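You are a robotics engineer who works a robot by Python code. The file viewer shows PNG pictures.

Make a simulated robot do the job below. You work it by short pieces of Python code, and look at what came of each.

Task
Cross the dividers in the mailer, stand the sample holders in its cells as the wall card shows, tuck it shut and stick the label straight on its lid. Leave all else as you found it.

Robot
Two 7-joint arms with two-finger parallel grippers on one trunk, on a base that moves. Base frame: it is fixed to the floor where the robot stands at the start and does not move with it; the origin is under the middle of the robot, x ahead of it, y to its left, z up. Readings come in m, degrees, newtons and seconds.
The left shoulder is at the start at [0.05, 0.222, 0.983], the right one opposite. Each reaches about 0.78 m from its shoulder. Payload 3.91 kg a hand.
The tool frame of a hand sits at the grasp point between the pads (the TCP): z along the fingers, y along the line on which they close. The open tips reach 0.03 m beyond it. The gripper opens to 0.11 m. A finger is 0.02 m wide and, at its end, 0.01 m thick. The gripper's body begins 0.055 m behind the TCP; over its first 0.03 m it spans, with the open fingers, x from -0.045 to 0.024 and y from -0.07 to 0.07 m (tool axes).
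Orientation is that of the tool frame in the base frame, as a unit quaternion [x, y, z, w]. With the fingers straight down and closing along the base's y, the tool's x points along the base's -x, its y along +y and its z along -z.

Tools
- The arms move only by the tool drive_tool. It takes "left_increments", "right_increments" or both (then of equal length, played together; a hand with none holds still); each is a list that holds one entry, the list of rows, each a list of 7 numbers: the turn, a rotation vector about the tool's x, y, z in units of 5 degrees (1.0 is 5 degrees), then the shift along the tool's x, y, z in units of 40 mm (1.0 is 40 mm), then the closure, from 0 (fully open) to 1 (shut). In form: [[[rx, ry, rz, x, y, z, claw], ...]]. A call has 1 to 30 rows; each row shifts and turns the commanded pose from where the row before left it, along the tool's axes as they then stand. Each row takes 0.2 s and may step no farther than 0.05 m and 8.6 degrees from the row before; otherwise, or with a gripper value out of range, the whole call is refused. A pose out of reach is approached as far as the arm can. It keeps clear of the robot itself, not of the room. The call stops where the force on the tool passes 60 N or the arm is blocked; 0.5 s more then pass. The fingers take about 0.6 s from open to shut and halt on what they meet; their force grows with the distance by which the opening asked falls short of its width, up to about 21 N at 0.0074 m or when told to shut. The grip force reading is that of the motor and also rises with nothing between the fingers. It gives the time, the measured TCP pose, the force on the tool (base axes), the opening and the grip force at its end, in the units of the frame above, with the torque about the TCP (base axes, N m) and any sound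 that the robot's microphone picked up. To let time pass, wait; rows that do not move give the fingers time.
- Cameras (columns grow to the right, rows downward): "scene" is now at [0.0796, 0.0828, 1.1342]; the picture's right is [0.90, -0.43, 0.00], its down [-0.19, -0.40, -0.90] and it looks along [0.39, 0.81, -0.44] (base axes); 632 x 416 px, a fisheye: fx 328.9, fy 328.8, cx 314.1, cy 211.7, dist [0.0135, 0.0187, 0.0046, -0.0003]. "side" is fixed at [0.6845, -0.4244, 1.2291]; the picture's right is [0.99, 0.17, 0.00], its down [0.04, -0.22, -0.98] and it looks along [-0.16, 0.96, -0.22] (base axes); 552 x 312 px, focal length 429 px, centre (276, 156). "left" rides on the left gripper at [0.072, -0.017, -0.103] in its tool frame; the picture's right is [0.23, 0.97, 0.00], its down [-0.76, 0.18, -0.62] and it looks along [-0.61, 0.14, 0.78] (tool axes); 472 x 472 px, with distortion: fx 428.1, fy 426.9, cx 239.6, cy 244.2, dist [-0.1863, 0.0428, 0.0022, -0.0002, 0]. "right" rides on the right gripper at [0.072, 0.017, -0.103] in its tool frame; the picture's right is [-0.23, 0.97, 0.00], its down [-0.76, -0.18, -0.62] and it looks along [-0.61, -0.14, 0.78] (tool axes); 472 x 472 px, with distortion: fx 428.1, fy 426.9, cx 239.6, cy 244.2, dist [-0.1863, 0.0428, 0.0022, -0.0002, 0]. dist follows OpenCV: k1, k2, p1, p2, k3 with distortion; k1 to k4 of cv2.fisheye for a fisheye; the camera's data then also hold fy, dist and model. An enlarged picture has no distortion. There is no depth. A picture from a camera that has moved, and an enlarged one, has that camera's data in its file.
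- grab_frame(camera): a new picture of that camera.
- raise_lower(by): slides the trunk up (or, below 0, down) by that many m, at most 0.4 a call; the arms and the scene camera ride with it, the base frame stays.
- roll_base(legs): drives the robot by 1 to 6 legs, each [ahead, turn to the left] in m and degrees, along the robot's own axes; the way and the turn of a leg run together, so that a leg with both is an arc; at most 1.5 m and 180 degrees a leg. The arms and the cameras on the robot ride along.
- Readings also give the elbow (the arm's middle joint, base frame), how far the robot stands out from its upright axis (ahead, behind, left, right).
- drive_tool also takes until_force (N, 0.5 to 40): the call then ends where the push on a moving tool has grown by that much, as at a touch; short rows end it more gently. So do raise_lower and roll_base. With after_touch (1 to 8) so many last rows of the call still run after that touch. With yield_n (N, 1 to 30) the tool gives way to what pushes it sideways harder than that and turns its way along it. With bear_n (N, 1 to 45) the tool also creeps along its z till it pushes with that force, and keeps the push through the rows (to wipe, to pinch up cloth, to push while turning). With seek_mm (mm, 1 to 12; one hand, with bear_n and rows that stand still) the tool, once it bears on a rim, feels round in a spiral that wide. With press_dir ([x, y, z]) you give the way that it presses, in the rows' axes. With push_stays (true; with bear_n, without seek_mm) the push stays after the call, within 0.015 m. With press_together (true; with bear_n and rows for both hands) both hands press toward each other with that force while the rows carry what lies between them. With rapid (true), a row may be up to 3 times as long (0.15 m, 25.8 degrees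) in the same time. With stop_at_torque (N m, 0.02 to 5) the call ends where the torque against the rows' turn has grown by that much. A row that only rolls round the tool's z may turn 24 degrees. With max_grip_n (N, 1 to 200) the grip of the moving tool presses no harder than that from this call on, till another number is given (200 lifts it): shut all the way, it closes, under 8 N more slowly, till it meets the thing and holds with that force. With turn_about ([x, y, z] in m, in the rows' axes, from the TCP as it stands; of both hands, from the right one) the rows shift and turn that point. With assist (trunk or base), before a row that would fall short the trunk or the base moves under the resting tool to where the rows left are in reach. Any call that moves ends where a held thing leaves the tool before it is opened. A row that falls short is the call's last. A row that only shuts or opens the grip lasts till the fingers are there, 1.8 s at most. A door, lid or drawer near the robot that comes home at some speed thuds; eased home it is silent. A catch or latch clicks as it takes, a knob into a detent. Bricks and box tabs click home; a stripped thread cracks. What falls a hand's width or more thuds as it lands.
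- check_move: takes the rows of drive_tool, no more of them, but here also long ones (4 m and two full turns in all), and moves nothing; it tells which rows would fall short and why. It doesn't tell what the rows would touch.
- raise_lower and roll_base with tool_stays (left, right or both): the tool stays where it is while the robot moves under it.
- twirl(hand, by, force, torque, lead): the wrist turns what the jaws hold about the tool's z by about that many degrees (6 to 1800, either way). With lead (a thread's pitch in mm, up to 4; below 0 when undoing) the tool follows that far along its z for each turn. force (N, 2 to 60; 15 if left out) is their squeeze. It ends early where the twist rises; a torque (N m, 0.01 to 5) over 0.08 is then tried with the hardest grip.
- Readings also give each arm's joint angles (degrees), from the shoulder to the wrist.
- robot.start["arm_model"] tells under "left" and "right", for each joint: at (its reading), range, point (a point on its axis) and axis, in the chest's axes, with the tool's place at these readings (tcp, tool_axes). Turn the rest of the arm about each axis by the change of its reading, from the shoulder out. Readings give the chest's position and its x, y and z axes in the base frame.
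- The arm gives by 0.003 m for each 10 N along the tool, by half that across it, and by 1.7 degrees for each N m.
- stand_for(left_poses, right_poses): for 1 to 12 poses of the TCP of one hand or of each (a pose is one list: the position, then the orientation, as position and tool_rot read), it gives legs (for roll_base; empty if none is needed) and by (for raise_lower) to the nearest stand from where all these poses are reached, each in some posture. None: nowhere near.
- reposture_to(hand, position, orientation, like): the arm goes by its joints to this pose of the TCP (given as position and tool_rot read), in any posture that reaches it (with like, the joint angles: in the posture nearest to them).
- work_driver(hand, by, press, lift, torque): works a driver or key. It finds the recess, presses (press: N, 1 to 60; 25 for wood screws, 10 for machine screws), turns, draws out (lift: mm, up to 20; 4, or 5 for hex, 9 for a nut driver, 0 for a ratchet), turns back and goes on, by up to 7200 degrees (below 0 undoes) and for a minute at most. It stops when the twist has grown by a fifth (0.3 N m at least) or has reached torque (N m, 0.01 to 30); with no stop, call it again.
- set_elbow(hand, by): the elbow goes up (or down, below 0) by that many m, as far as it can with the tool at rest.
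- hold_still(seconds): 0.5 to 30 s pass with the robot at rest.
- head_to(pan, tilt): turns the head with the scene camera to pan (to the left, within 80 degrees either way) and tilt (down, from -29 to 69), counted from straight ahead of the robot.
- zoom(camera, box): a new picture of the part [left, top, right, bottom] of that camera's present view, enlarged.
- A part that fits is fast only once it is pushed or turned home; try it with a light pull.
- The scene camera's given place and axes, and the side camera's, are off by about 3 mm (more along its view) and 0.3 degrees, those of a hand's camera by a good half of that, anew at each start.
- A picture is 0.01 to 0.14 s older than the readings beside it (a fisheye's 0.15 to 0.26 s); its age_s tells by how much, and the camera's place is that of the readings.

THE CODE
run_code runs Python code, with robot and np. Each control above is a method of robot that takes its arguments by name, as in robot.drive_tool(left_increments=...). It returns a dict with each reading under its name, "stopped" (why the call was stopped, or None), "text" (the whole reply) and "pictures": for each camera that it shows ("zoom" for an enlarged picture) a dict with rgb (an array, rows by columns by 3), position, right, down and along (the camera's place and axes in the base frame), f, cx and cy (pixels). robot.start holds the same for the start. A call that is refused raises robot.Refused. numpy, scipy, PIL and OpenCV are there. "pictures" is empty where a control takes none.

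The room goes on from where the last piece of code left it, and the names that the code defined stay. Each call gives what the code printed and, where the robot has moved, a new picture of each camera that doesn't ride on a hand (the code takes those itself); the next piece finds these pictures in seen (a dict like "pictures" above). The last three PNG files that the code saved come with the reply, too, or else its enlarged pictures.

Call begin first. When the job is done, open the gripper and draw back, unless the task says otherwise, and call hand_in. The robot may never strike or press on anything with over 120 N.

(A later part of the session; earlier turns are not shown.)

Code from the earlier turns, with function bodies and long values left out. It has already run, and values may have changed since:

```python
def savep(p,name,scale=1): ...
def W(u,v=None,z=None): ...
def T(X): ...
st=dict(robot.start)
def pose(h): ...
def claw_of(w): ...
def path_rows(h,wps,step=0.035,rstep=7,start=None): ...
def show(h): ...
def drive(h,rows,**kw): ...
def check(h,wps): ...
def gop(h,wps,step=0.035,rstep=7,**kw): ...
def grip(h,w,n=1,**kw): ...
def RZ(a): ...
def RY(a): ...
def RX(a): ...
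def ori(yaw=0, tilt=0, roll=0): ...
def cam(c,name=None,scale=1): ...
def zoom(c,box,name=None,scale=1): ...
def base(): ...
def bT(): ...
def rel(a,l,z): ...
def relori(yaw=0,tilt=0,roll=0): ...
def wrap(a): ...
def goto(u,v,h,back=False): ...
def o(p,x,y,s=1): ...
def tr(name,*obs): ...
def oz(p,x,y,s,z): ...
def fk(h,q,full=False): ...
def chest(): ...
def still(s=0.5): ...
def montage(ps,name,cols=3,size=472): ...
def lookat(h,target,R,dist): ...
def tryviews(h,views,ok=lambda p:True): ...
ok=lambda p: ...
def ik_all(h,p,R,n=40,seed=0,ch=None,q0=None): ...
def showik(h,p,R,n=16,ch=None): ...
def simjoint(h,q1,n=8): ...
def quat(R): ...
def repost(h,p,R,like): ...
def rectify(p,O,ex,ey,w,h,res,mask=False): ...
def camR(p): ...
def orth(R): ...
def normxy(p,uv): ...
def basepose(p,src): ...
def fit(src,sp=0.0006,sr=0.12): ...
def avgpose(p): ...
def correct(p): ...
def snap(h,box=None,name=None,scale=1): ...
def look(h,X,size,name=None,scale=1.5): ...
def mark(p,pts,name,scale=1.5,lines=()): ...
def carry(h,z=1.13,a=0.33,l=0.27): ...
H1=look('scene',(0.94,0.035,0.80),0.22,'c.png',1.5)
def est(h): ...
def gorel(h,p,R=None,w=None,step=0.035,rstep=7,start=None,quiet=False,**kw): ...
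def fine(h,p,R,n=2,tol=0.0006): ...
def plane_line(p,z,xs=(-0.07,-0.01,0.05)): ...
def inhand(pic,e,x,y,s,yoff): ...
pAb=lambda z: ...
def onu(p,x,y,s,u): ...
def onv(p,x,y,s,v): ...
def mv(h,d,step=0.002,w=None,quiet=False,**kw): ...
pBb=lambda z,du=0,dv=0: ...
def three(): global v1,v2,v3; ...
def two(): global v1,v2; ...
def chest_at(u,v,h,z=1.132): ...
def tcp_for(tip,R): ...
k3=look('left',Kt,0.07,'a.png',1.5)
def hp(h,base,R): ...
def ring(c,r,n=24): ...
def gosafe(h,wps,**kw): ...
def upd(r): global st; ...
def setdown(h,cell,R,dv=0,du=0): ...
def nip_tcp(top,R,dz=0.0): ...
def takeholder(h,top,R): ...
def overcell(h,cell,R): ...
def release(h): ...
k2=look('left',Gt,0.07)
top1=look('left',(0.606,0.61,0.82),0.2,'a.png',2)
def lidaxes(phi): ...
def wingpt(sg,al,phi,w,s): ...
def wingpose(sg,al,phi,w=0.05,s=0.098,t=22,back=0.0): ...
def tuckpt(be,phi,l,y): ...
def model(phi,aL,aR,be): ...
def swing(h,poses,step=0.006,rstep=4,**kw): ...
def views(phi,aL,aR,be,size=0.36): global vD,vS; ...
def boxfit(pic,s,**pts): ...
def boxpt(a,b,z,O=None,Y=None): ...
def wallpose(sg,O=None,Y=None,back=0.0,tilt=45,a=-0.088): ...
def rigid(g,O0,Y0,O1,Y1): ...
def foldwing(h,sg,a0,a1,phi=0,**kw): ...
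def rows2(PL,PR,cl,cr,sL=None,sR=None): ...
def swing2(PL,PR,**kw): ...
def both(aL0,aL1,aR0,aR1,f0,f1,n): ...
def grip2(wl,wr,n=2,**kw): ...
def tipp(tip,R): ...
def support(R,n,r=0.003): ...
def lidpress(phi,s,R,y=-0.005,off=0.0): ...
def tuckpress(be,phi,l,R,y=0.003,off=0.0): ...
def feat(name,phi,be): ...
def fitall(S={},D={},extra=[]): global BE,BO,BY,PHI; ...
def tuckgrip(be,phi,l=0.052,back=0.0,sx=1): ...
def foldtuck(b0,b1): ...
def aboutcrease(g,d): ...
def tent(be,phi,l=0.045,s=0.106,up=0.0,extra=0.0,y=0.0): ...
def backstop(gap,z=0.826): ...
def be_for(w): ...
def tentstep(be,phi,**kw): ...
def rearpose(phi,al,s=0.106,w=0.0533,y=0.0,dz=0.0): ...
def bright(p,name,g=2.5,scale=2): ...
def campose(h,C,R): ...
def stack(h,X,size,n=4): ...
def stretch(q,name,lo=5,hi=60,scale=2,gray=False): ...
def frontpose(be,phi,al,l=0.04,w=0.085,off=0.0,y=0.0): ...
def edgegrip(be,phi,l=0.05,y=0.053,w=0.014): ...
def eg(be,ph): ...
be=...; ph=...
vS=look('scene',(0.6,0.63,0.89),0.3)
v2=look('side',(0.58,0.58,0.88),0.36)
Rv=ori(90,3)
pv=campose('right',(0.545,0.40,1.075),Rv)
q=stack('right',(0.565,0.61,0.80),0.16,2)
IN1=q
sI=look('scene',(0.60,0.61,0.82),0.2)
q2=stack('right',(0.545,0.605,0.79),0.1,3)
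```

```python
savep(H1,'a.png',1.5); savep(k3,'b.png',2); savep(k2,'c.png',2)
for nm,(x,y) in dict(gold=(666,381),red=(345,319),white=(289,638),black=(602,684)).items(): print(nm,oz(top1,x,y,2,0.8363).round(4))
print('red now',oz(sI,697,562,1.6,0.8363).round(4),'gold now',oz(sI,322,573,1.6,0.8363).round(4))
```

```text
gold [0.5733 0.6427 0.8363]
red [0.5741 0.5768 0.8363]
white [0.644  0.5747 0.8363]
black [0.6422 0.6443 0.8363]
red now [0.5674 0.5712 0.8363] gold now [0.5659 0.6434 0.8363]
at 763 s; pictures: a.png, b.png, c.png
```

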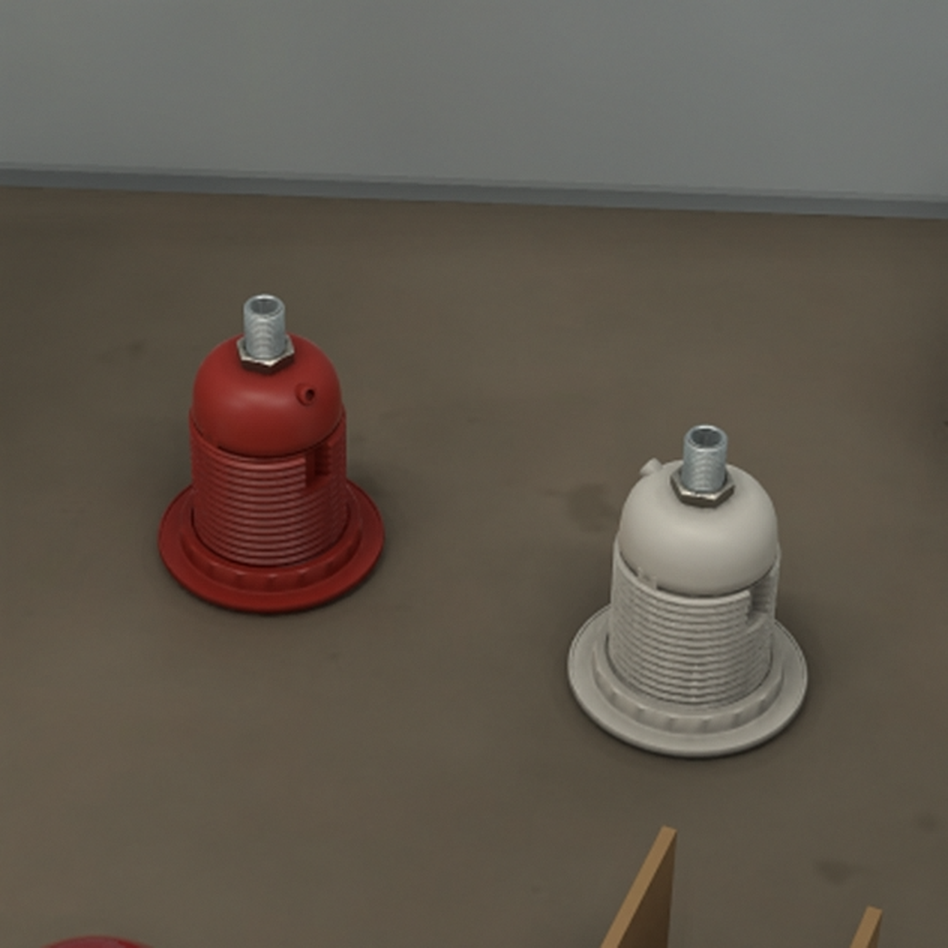

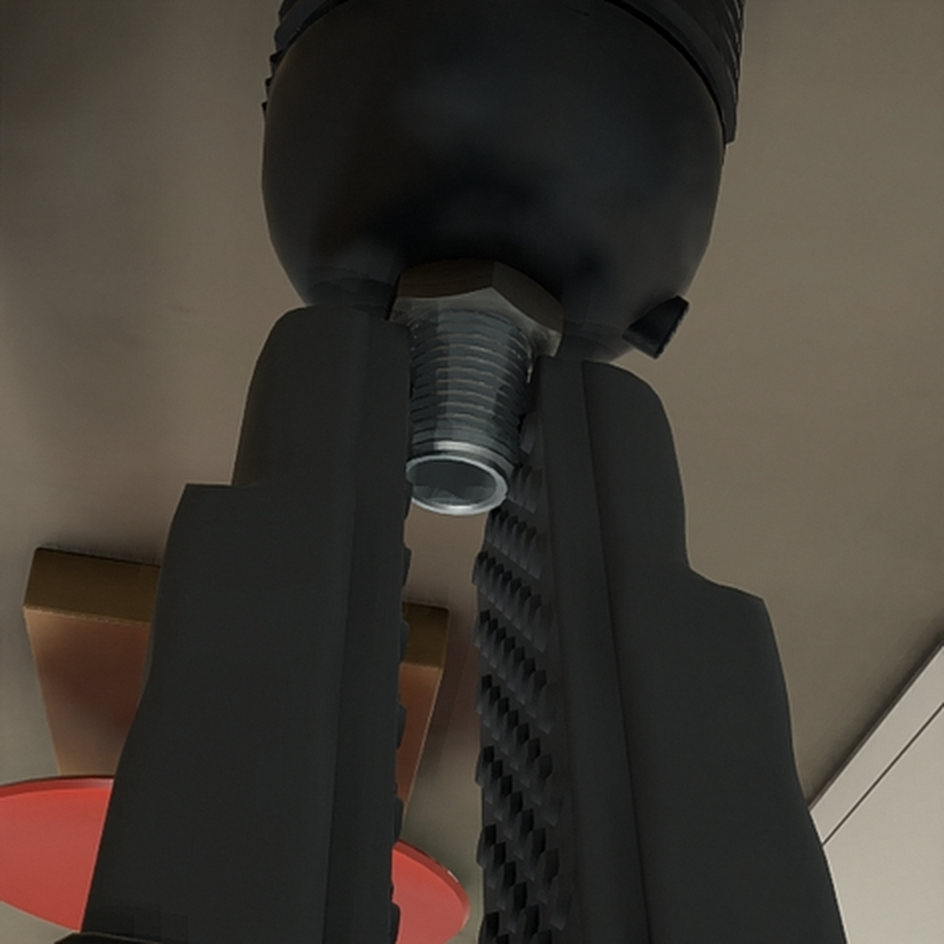

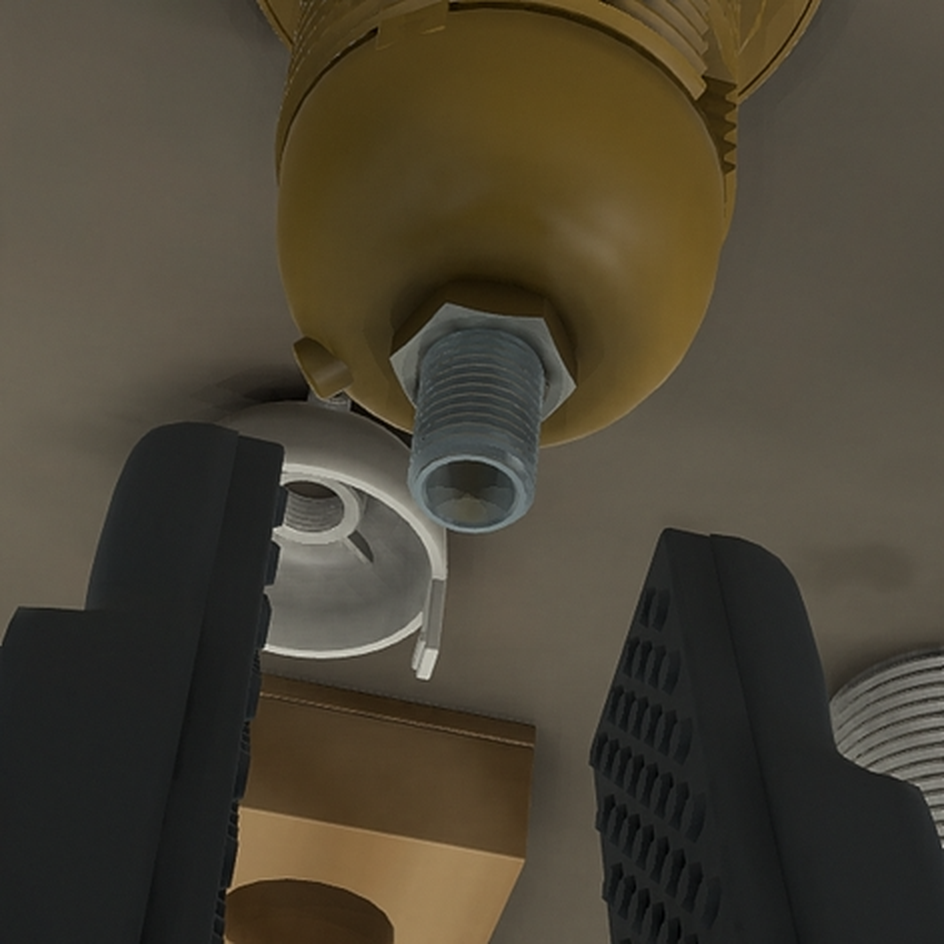

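```python
p,R=pose('right')
RH=ori(0,35)
gosafe('right',[(W((0.52,0.42,1.0)),ori(60,10),claw_of(0.022)),(W((0.46,0.48,0.98)),ori(20,25)),(W((0.47,0.571,0.94)),RH)],step=0.025,rstep=7)
for be,ph in ((37,38),(28,38),(20,38)):
    r=swing('left',[eg(be,ph)],step=0.004,rstep=2)
    if r['stopped'] or np.linalg.norm(st['left_mean force'])>5: break
def nip(u,v,back=0.0,dz=0.0): return tipp(np.array([u+0.005,v,0.8305+dz])-back*T(RH[:,2]),RH)
print(check('right',[nip(0.5674,0.5712,0.05),nip(0.5674,0.5712),nip(0.5674,0.5712,0.05),nip(0.566,0.6434,0.05),nip(0.566,0.6434)]))
r=swing('right',[nip(0.5674,0.5712,0.045)],step=0.012)
v2=look('side',(0.56,0.58,0.90),0.4); mark(v2,[],'b.png',2,model(38,90,90,20))
kR=snap('right'); mark(kR,[(0.5674,0.5712,0.8363),(0.566,0.6434,0.8363)],'c.png',2)
```

```text
Traceback (most recent call last):
  File "code134", line 3, in <module>
    gosafe('right',[(W((0.52,0.42,1.0)),ori(60,10),claw_of(0.022)),(W((0.46,0.48,0.98)),ori(20,25)),(W((0.47,0.571,0.94)),RH)],step=0.025,rstep=7)
    ~~~~~~^^^^^^^^^^^^^^^^^^^^^^^^^^^^^^^^^^^^^^^^^^^^^^^^^^^^^^^^^^^^^^^^^^^^^^^^^^^^^^^^^^^^^^^^^^^^^^^^^^^^^^^^^^^^^^^^^^^^^^^^^^^^^^^^^^^^^^^^
  File "code56", line 4, in gosafe
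    if not c.startswith('every'): raise RuntimeError('NOT MOVED: '+c)
                                  ^^^^^^^^^^^^^^^^^^^^^^^^^^^^^^^^^^^
RuntimeError: NOT MOVED: right hand would fall short: row 9, 10, 11 (row 9: joint 4 at its end (1 is at the shoulder); short by 0.004 m and 1.0 degrees; another posture of the arm reaches the last pose; with assist the robot looks for a place from which the rows are in reach)
at 763 s; pictures: scene, side
```

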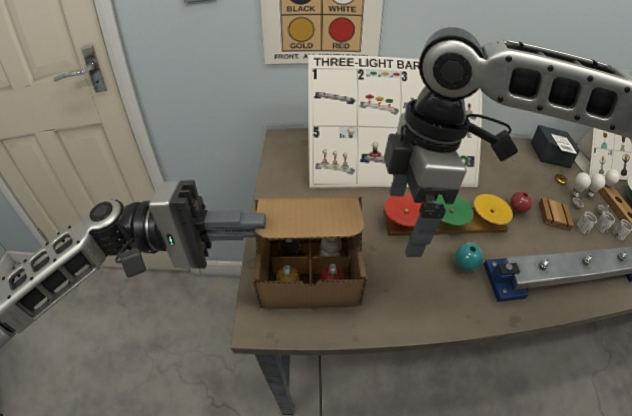

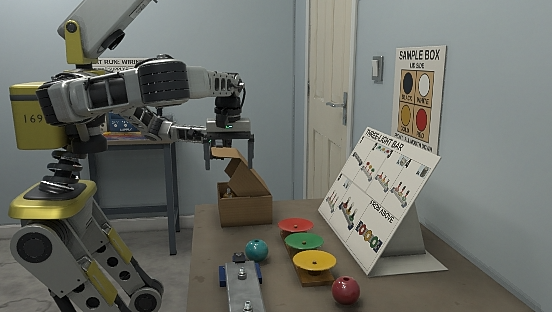

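```python
for be,ph in ((37,38),(28,38),(20,38)):
    r=swing('left',[eg(be,ph)],step=0.004,rstep=2)
    if r['stopped'] or np.linalg.norm(st['left_mean force'])>5: break
def nip(u,v,back=0.0,dz=0.0): return tipp(np.array([u+0.005,v,0.8305+dz])-back*T(RH[:,2]),RH)
wps=[(W((0.56,0.42,0.96)),ori(60,10),claw_of(0.022)),(W((0.54,0.44,0.92)),ori(20,25)),(W((0.52,0.48,0.905)),ori(5,33)),nip(0.5674,0.5712,0.06)]
print(T(wps[-1][0]))
print(check('right',wps))
print(check('right',wps+[nip(0.5674,0.5712),nip(0.5674,0.5712,0.05),nip(0.566,0.6434,0.05),nip(0.566,0.6434)]))
v2=look('side',(0.56,0.58,0.90),0.4); mark(v2,[],'b.png',2,model(38,90,90,20))
```

```text
left T [0.5446 0.691  0.9691] zT [ 0.015 -1.     0.01 ] yT [-0.259 -0.014 -0.966] w 0.0027 gf 12.8 F(T) [-1.3  0.2  2.3] q [ 28.  51. -43. 107. 144. -49.  18.]
   F [-1.9   0.27  2.7 ] Tq [ 0.03  -0.158  0.02 ]
left T [0.5466 0.6899 0.9762] zT [ 0.02  -1.     0.001] yT [-0.405 -0.009 -0.914] w 0.0023 gf 13.4 F(T) [-0.9  0.1 -0.1] q [ 30.  53. -44. 108. 145. -48.  27.]
   F [-0.01  0.18  0.5 ] Tq [-0.01  -0.092  0.01 ]
left T [0.5499 0.6912 0.9818] zT [ 0.018 -1.    -0.003] yT [-0.533 -0.007 -0.846] w 0.0022 gf 13.2 F(T) [-0.3  0.2 -2.7] q [ 31.  52. -43. 108. 144. -49.  38.]
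   F [ 0.51  0.22 -0.46] Tq [ 0.057 -0.02   0.01 ]
[0.5208 0.5712 0.9042]
every row is in reach
every row is in reach
at 769 s; pictures: scene, side, b.png
```

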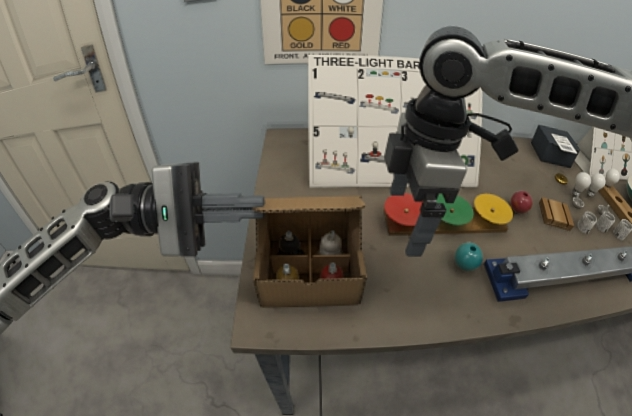

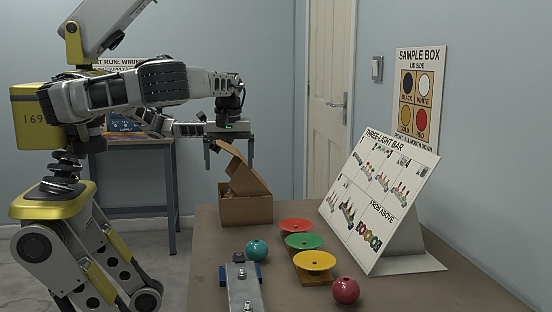

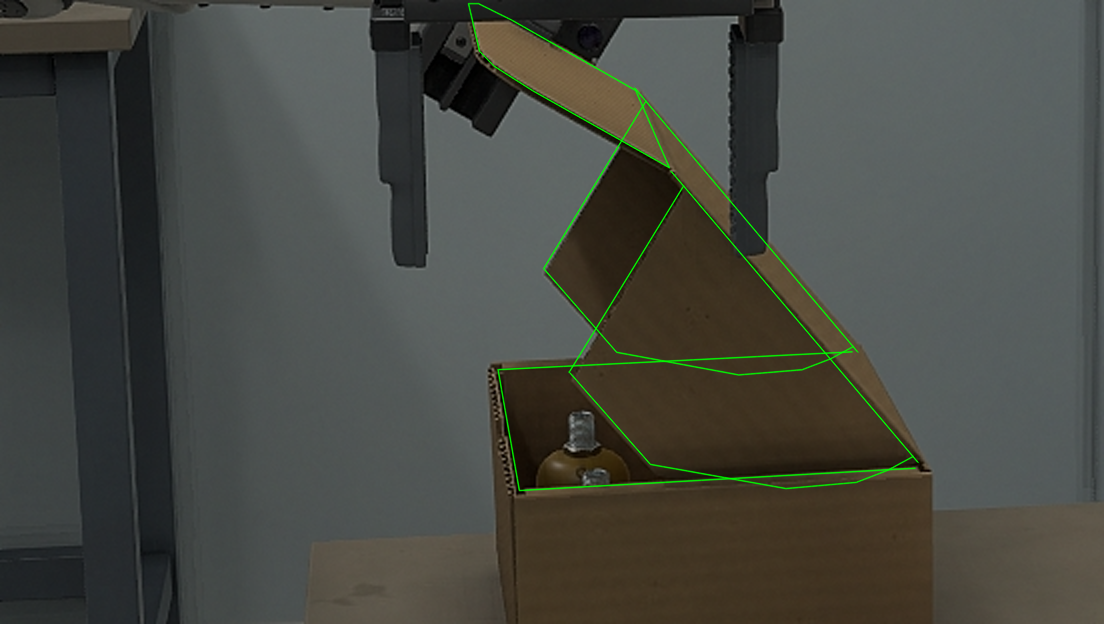

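```python
gosafe('right',wps,step=0.02,rstep=6); still()
sI=look('scene',(0.60,0.61,0.82),0.2); stretch(sI,'a.png',0,150,1.6)
v2=look('side',(0.56,0.58,0.90),0.4); mark(v2,[],'b.png',2,model(38,90,90,20))
kR=snap('right'); mark(kR,[(0.5674,0.5712,0.8363),(0.566,0.6434,0.8363)],'c.png',2)
```

```text
right T [0.5193 0.5706 0.9035] zT [ 0.576 -0.006 -0.817] yT [-0.003  1.    -0.009] w 0.0219 gf 0.0 F(T) [-0.8  0.1  0.1] q [  85.   21. -102.  128.   44.  -94.  109.]
at 774 s; pictures: scene, side, a.png, b.png, c.png
```

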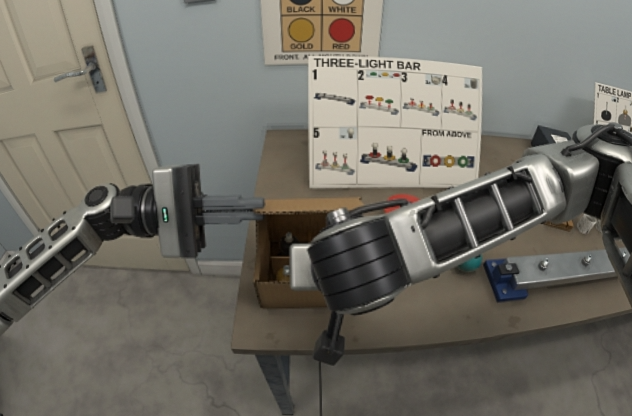

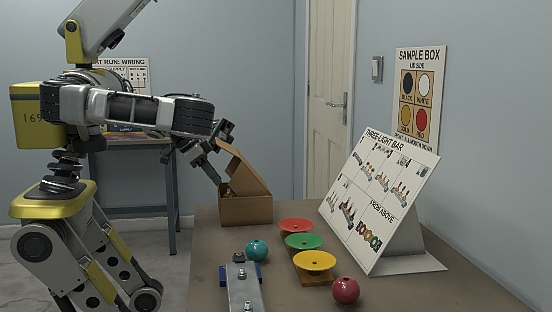

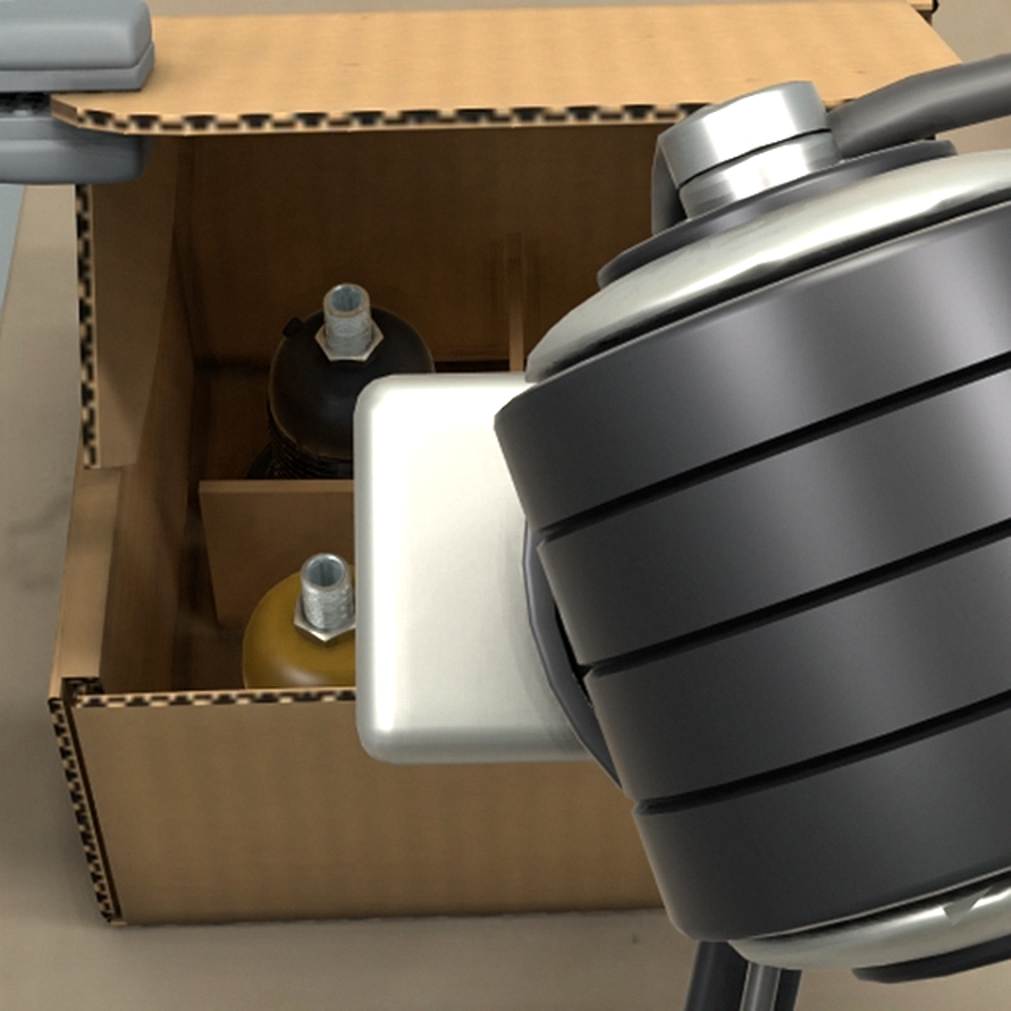

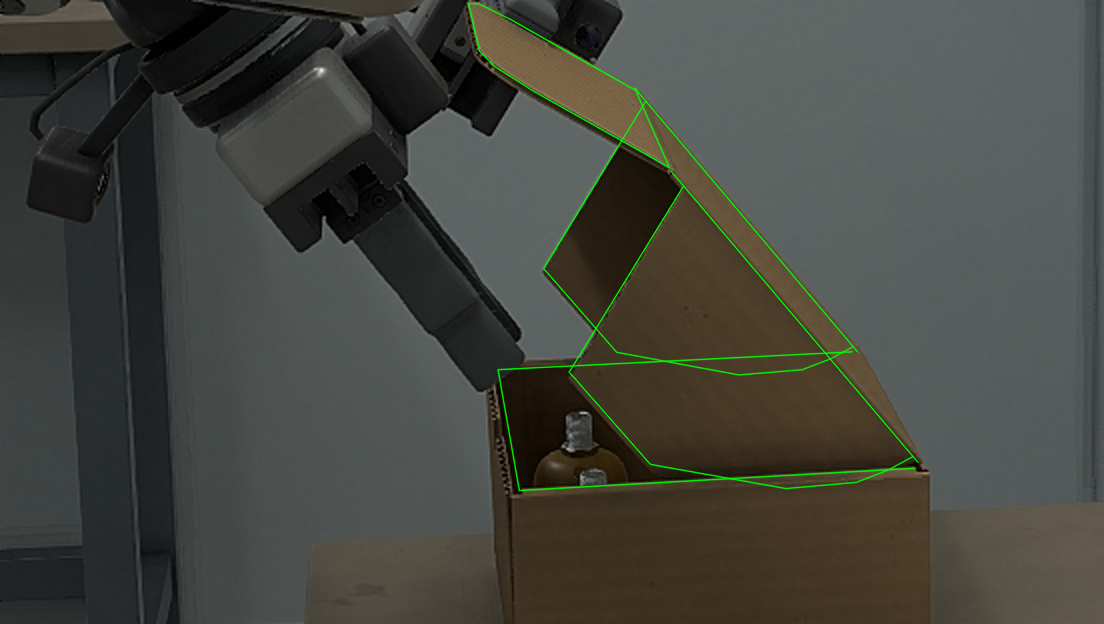

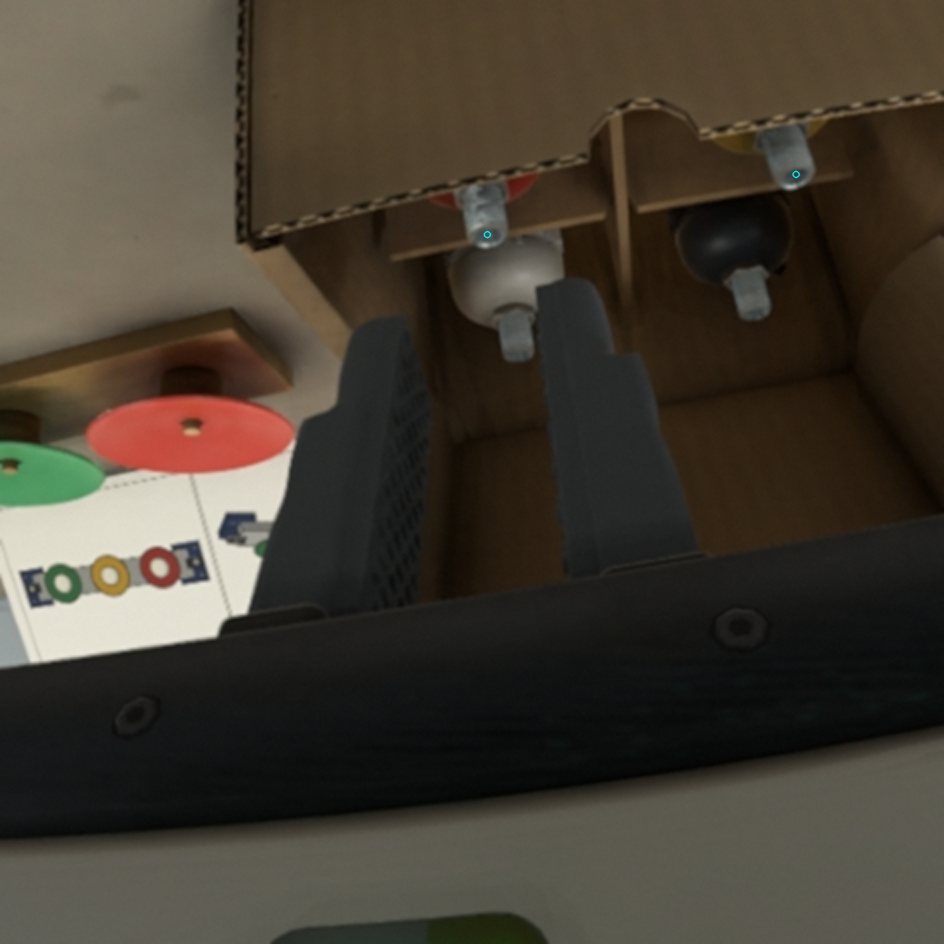

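```python
def shift_holder(u,v,du,dv):
    r=swing('right',[nip(u,v,0.02)],step=0.01,until_force=3)
    if r['stopped']: raise RuntimeError('touch')
    r=swing('right',[nip(u,v)],step=0.004,until_force=3)
    if r['stopped']: raise RuntimeError('touch')
    drive('right',[[0,0,0,0,0,0,1.0]],max_grip_n=8); still(); show('right'); p0=est('right')[0]
    if not 0.007<st['right_grip_width']<0.017: raise RuntimeError('grip')
    mv('right',(du,dv,0.0003),step=0.0015,until_force=4); still()
    print('moved',T(est('right')[0]-p0).round(4),'F',T(st['right_mean force']).round(1))
    grip('right',0.022,2)
    p,R=pose('right'); swing('right',[(p-0.055*R[:,2],R)],step=0.008)
shift_holder(0.5674,0.5712,0.005,0.001)
kR=snap('right'); mark(kR,[(0.5724,0.5722,0.8363),(0.566,0.6434,0.8363)],'c.png',2)
v2=look('side',(0.58,0.58,0.84),0.2,'b.png',2)
```

```text
right T [0.545  0.5733 0.871 ] zT [ 0.576  0.001 -0.817] yT [-0.003  1.    -0.001] w 0.0219 gf 0.1 F(T) [ 0.4  0.5 -0.7] q [  81.   21. -105.  122.   39.  -88.  106.]
   F [ 0.3   0.17 -0.14] Tq [ 0.009 -0.003  0.   ]
right T [0.5538 0.569  0.8557] zT [ 0.57  -0.004 -0.821] yT [ 0.006  1.    -0.001] w 0.0219 gf 0.2 F(T) [-0.6 -0.5  0.3] q [  80.   22. -106.  118.   38.  -86.  105.]
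   F [0.38 0.12 0.36] Tq [-0.009  0.003  0.02 ]
right T [0.5543 0.5691 0.8558] zT [ 0.571 -0.002 -0.821] yT [0.005 1.    0.001] w 0.0083 gf 10.5 F(T) [-1.1 -0.1 -1. ] q [  80.   21. -106.  118.   38.  -85.  105.]
right T [0.5608 0.5705 0.8549] zT [ 0.569 -0.004 -0.823] yT [ 0.006  1.    -0.001] w 0.0083 gf 10.6 F(T) [ 0.8  0.1 -0.4] q [  80.   21. -106.  117.   38.  -84.  105.]
moved [ 0.006   0.0013 -0.0007] F [ 0.  -0.2  0.1]
right T [0.5605 0.5707 0.855 ] zT [ 0.569 -0.001 -0.822] yT [0.003 1.    0.001] w 0.0225 gf 0.0 F(T) [0.9 0.7 0.2] q [  80.   21. -106.  117.   38.  -84.  105.]
right T [0.5295 0.5704 0.9019] zT [ 0.569 -0.001 -0.822] yT [0.003 1.    0.001] w 0.0225 gf 0.1 F(T) [-0.4 -0.6  0.9] q [  84.   22. -102.  126.   44.  -92.  108.]
   F [ 0.23  0.24 -0.33] Tq [ 0.006 -0.013 -0.03 ]
at 785 s; pictures: scene, side, c.png, b.png
```

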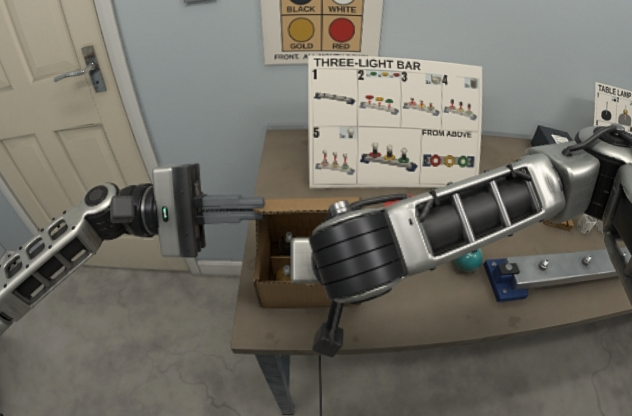

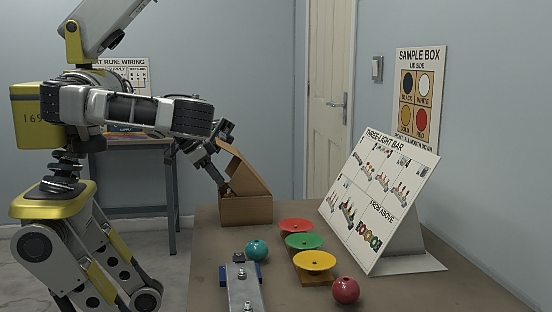

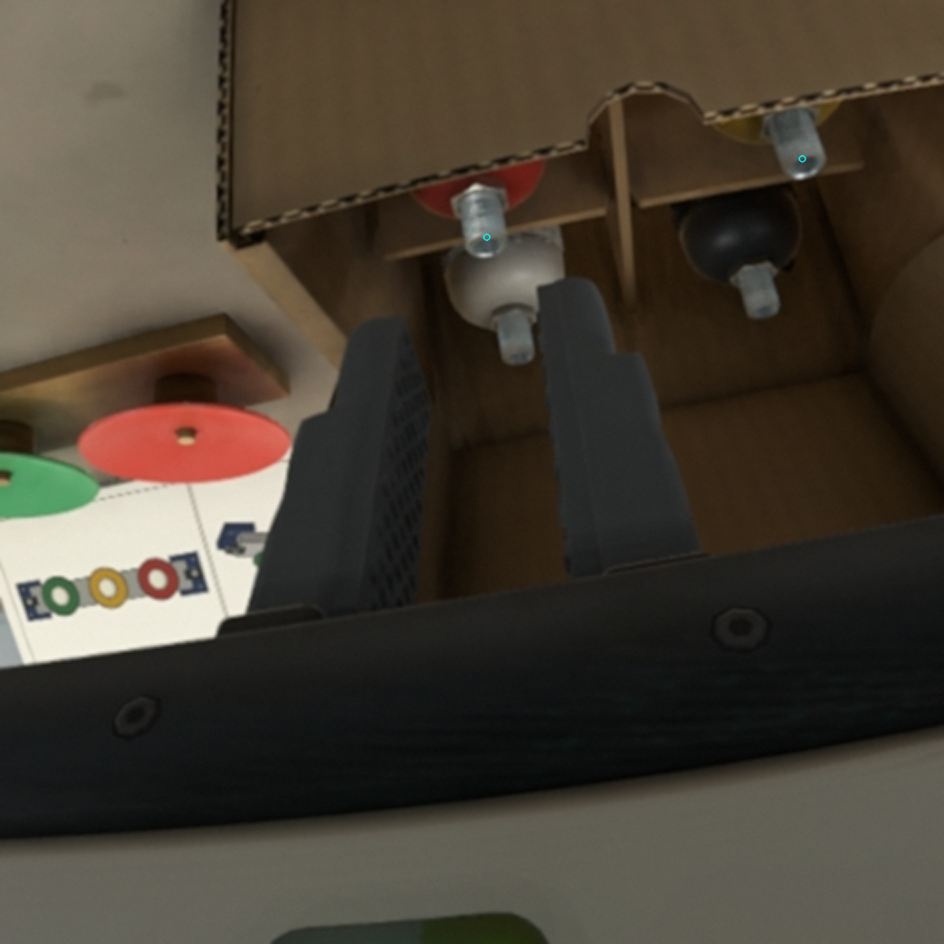

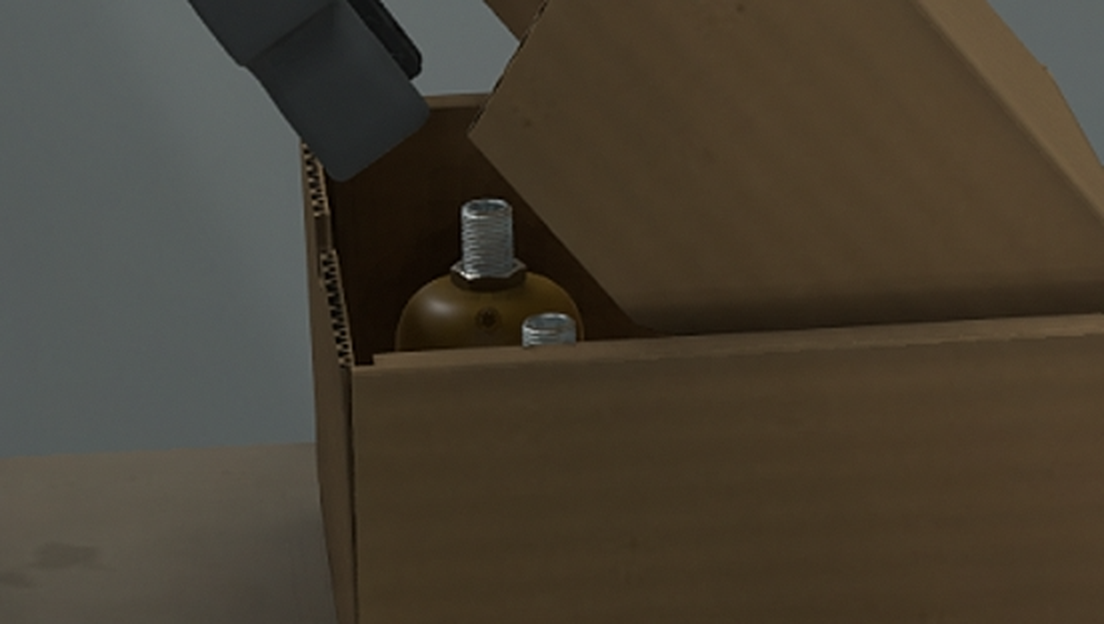

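```python
r=swing('right',[nip(0.566,0.6434,0.045)],step=0.01,until_force=3)
assert not r['stopped']
shift_holder(0.566,0.6434,0.006,0.0)
kR=snap('right'); mark(kR,[(0.5724,0.5722,0.8363),(0.572,0.6434,0.8363)],'c.png',2)
v2=look('side',(0.58,0.58,0.84),0.2,'b.png',2)
```

```text
right T [0.527  0.6438 0.8912] zT [ 0.576 -0.002 -0.817] yT [ 0.003  1.    -0.001] w 0.0225 gf 0.1 F(T) [0.  0.4 0.4] q [  81.    7. -101.  114.   44.  -95.  110.]
   F [-0.35 -0.05 -0.17] Tq [ 0.035 -0.022  0.02 ]
right T [0.5436 0.6425 0.8711] zT [ 0.575  0.006 -0.818] yT [-0.001  1.     0.006] w 0.0225 gf 0.0 F(T) [0.4 0.6 0.3] q [  80.    8. -103.  111.   41.  -90.  108.]
   F [-0.28 -0.03 -0.39] Tq [ 0.019  0.025 -0.05 ]
right T [0.5542 0.6446 0.854 ] zT [ 0.576  0.001 -0.817] yT [-0.003  1.    -0.001] w 0.0225 gf 0.0 F(T) [ 0.4 -0.4 -0.5] q [  79.    7. -105.  107.   40.  -88.  107.]
   F [-0.35 -0.19  0.44] Tq [ 0.003 -0.022  0.02 ]
right T [0.5544 0.6444 0.8535] zT [ 0.572 -0.006 -0.82 ] yT [ 0.006  1.    -0.003] w 0.0115 gf 7.6 F(T) [ 0.8 -0.3  0.6] q [  79.    7. -105.  107.   41.  -88.  107.]
right T [0.561  0.6443 0.8535] zT [ 0.57  -0.006 -0.822] yT [ 0.006  1.    -0.003] w 0.0115 gf 7.3 F(T) [ 0.4  0.2 -0.8] q [  79.    7. -104.  106.   41.  -87.  106.]
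moved [ 0.0058 -0.0007  0.0003] F [-0.1 -0.1 -0.2]
right T [0.561  0.6443 0.8535] zT [ 0.572 -0.006 -0.82 ] yT [ 0.006  1.    -0.003] w 0.0216 gf 0.1 F(T) [ 0.6  0.3 -1.2] q [  79.    7. -104.  106.   41.  -87.  106.]
right T [0.5285 0.6449 0.8983] zT [ 0.572 -0.006 -0.82 ] yT [ 0.006  1.    -0.003] w 0.0216 gf 0.0 F(T) [ 0.2 -0.5 -0.4] q [  82.    6. -100.  114.   46.  -95.  109.]
   F [-0.05  0.09 -0.46] Tq [ 0.025 -0.019 -0.03 ]
at 799 s; pictures: scene, side, c.png, b.png
```

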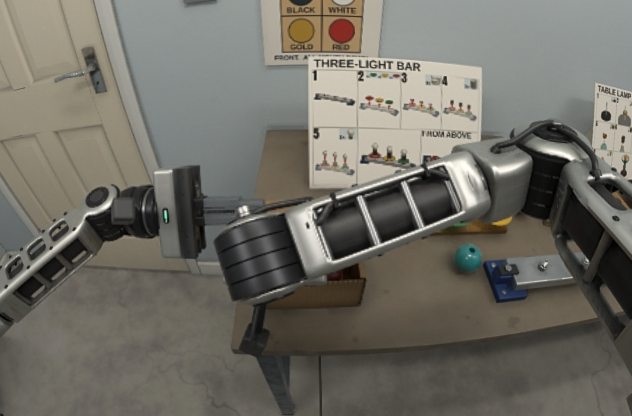

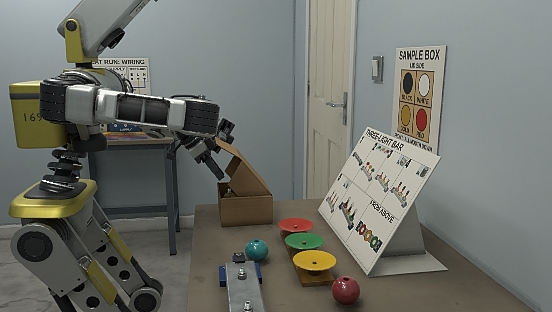

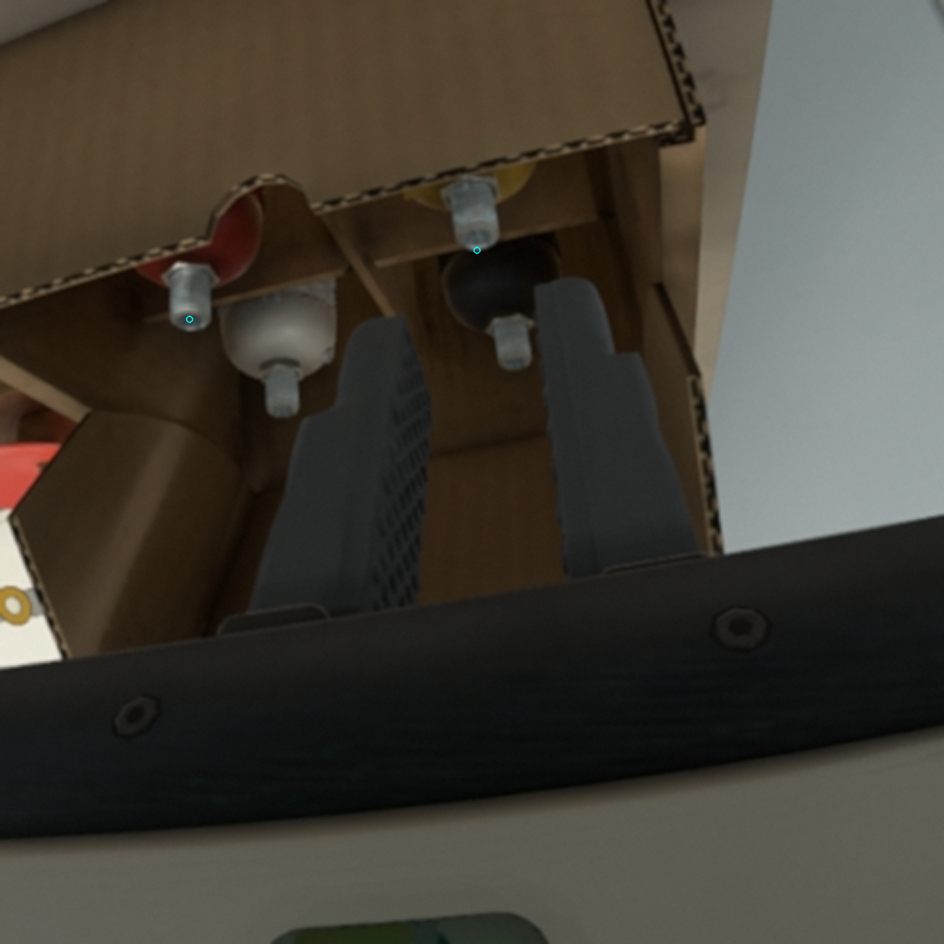

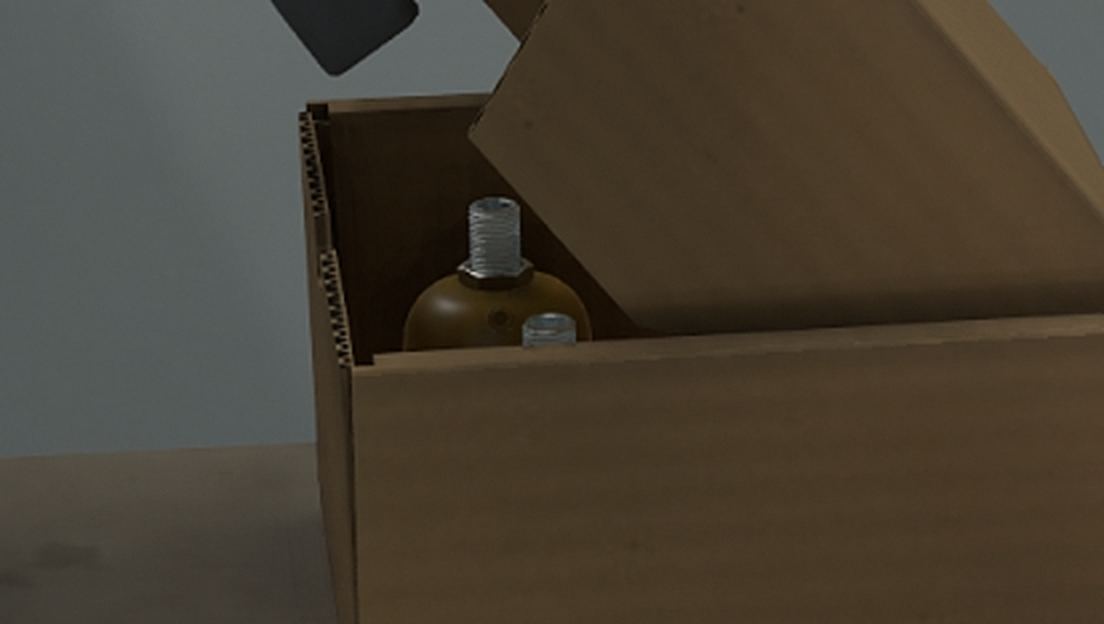

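```python
g=tr('gold',o(kR,476,238,2),o(v2,494,204,2)); 
def shift_holder2(u,v,du,dv,dz=0.002):
    r=swing('right',[nip(u,v,0.02,dz)],step=0.01,until_force=3)
    if r['stopped']: raise RuntimeError('touch')
    r=swing('right',[nip(u,v,0,dz)],step=0.004,until_force=3)
    if r['stopped']: raise RuntimeError('touch')
    drive('right',[[0,0,0,0,0,0,1.0]],max_grip_n=14); still(); show('right'); p0=est('right')[0]
    if not 0.006<st['right_grip_width']<0.017: raise RuntimeError('grip')
    mv('right',(du,dv,0.0008),step=0.0015,until_force=4); still()
    print('moved',T(est('right')[0]-p0).round(4),'F',T(st['right_mean force']).round(1))
    grip('right',0.022,2)
    p,R=pose('right'); swing('right',[(p-0.055*R[:,2],R)],step=0.008)
shift_holder2(0.5672,0.6434,0.005,0.0)
kR=snap('right'); mark(kR,[(0.5724,0.5722,0.8363),(0.572,0.6434,0.8363)],'c.png',2)
v2=look('side',(0.58,0.58,0.84),0.2,'b.png',2)
```

```text
gold [0.5697 0.6441 0.8353] err mm [0.5 0.5]
right T [0.5428 0.6431 0.8746] zT [ 0.577 -0.002 -0.816] yT [-0.001  1.    -0.002] w 0.0216 gf 0.0 F(T) [-0.8 -0.2 -0.7] q [  80.    7. -103.  111.   42.  -91.  108.]
   F [ 0.04 -0.19 -0.02] Tq [ 0.044  0.006 -0.01 ]
right T [0.5555 0.644  0.8567] zT [ 0.569 -0.    -0.822] yT [-0.001  1.    -0.001] w 0.0216 gf 0.0 F(T) [-0.8  0.1  0.7] q [  79.    7. -104.  107.   41.  -88.  106.]
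   F [ 0.28 -0.    0.22] Tq [0.025 0.012 0.01 ]
right T [0.5555 0.644  0.8568] zT [ 0.569 -0.    -0.822] yT [-0.001  1.    -0.001] w 0.0085 gf 15.3 F(T) [-0.1  0.6 -0.5] q [  79.    7. -104.  107.   41.  -88.  106.]
right T [0.5611 0.643  0.8573] zT [ 0.569 -0.    -0.822] yT [-0.001  1.    -0.001] w 0.0085 gf 15.6 F(T) [ 0.9 -0.1 -0.4] q [  79.    8. -104.  107.   41.  -87.  105.]
moved [ 0.0051 -0.0008  0.0007] F [ 0.   0.  -0.5]
right T [0.56   0.6442 0.8572] zT [ 0.569 -0.    -0.822] yT [-0.001  1.    -0.001] w 0.0221 gf 0.1 F(T) [-0.5 -0.5 -0.7] q [  79.    7. -104.  106.   41.  -87.  105.]
right T [0.53   0.6419 0.9047] zT [ 0.569 -0.    -0.822] yT [-0.001  1.    -0.001] w 0.0221 gf 0.0 F(T) [ 0.3 -0.4 -0.1] q [ 82.   7. -99. 115.  46. -95. 108.]
   F [0.03 0.28 0.14] Tq [ 0.    0.   -0.07]
at 809 s; pictures: scene, side, c.png, b.png
```

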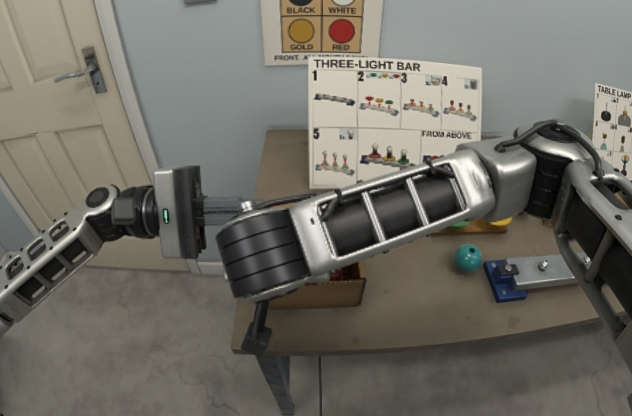

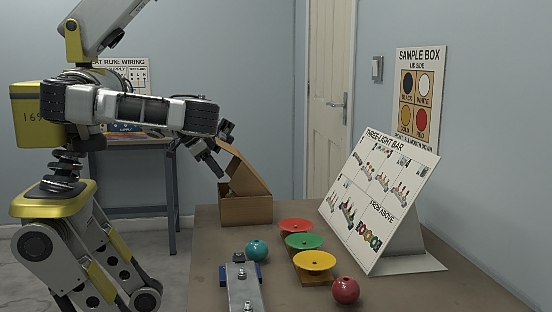

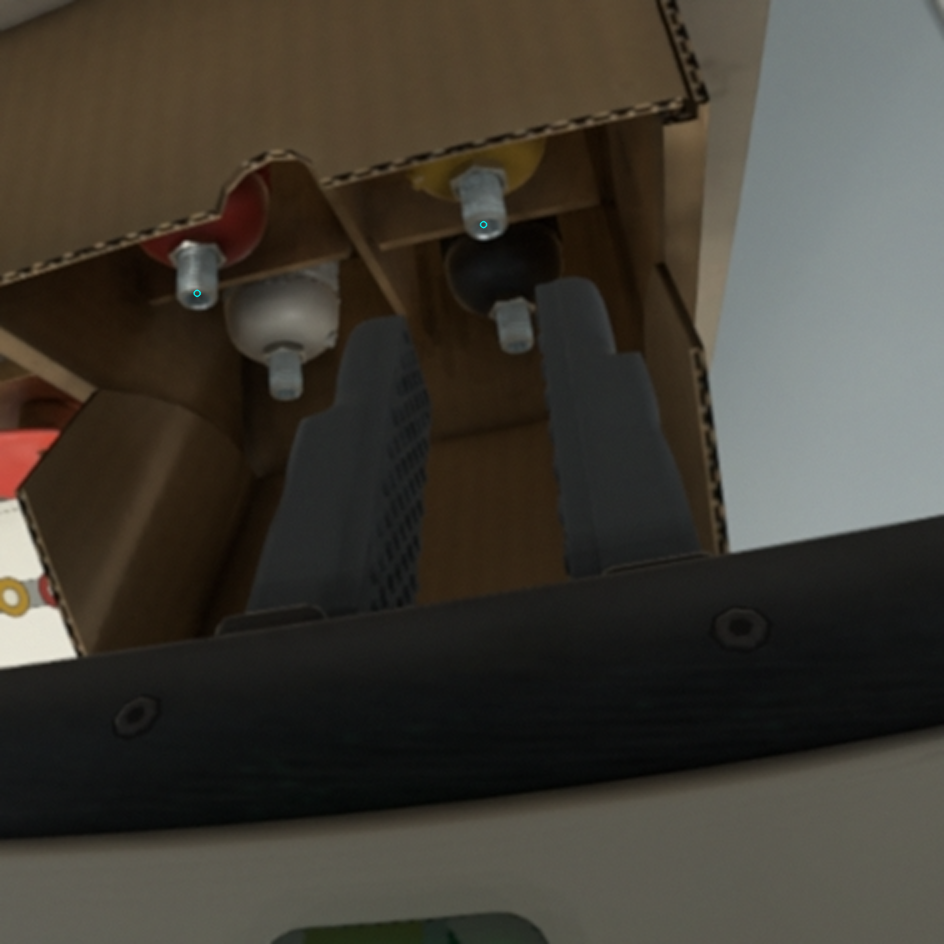

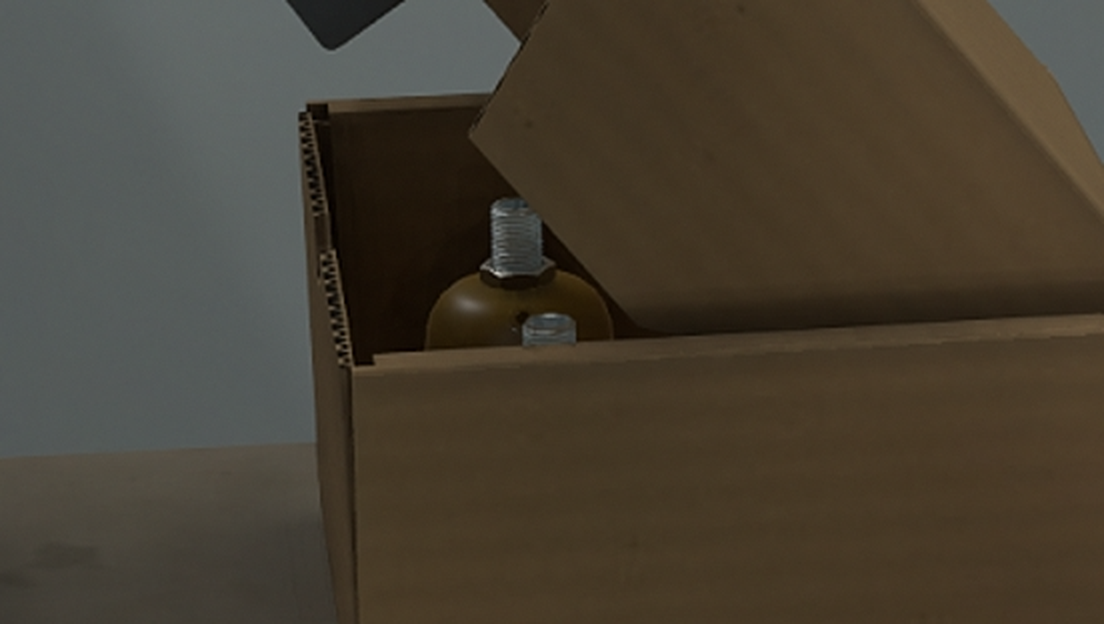

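```python
def dv_(back): return tipp(np.array([0.592,0.606,0.8125])-back*T(RH[:,2]),RH)+(claw_of(0.009),)
r=swing('right',[dv_(0.075)],step=0.01,until_force=3); assert not r['stopped']
r=swing('right',[dv_(0.02)],step=0.008,until_force=3); assert not r['stopped']
kR=look('right',(0.592,0.606,0.825),0.1); mark(kR,[(0.592,0.606,0.8135),(0.6035,0.606,0.8135),(0.57,0.606,0.8135)],'c.png',2)
```

```text
right T [0.531  0.6067 0.8988] zT [ 0.576  0.001 -0.817] yT [-0.003  1.    -0.001] w 0.0106 gf 0.1 F(T) [-0.4 -0.9  1. ] q [  83.   14. -101.  120.   44.  -94.  108.]
   F [0.14 0.28 0.16] Tq [-0.012  0.025 -0.03 ]
right T [0.5623 0.6069 0.8533] zT [ 0.576 -0.001 -0.817] yT [0.004 1.    0.002] w 0.0106 gf 0.0 F(T) [-0.1  0.1 -0.1] q [  79.   14. -105.  112.   38.  -85.  106.]
   F [ 0.14 -0.3  -0.05] Tq [ 0.006 -0.013  0.03 ]
at 815 s; pictures: scene, side, c.png
```

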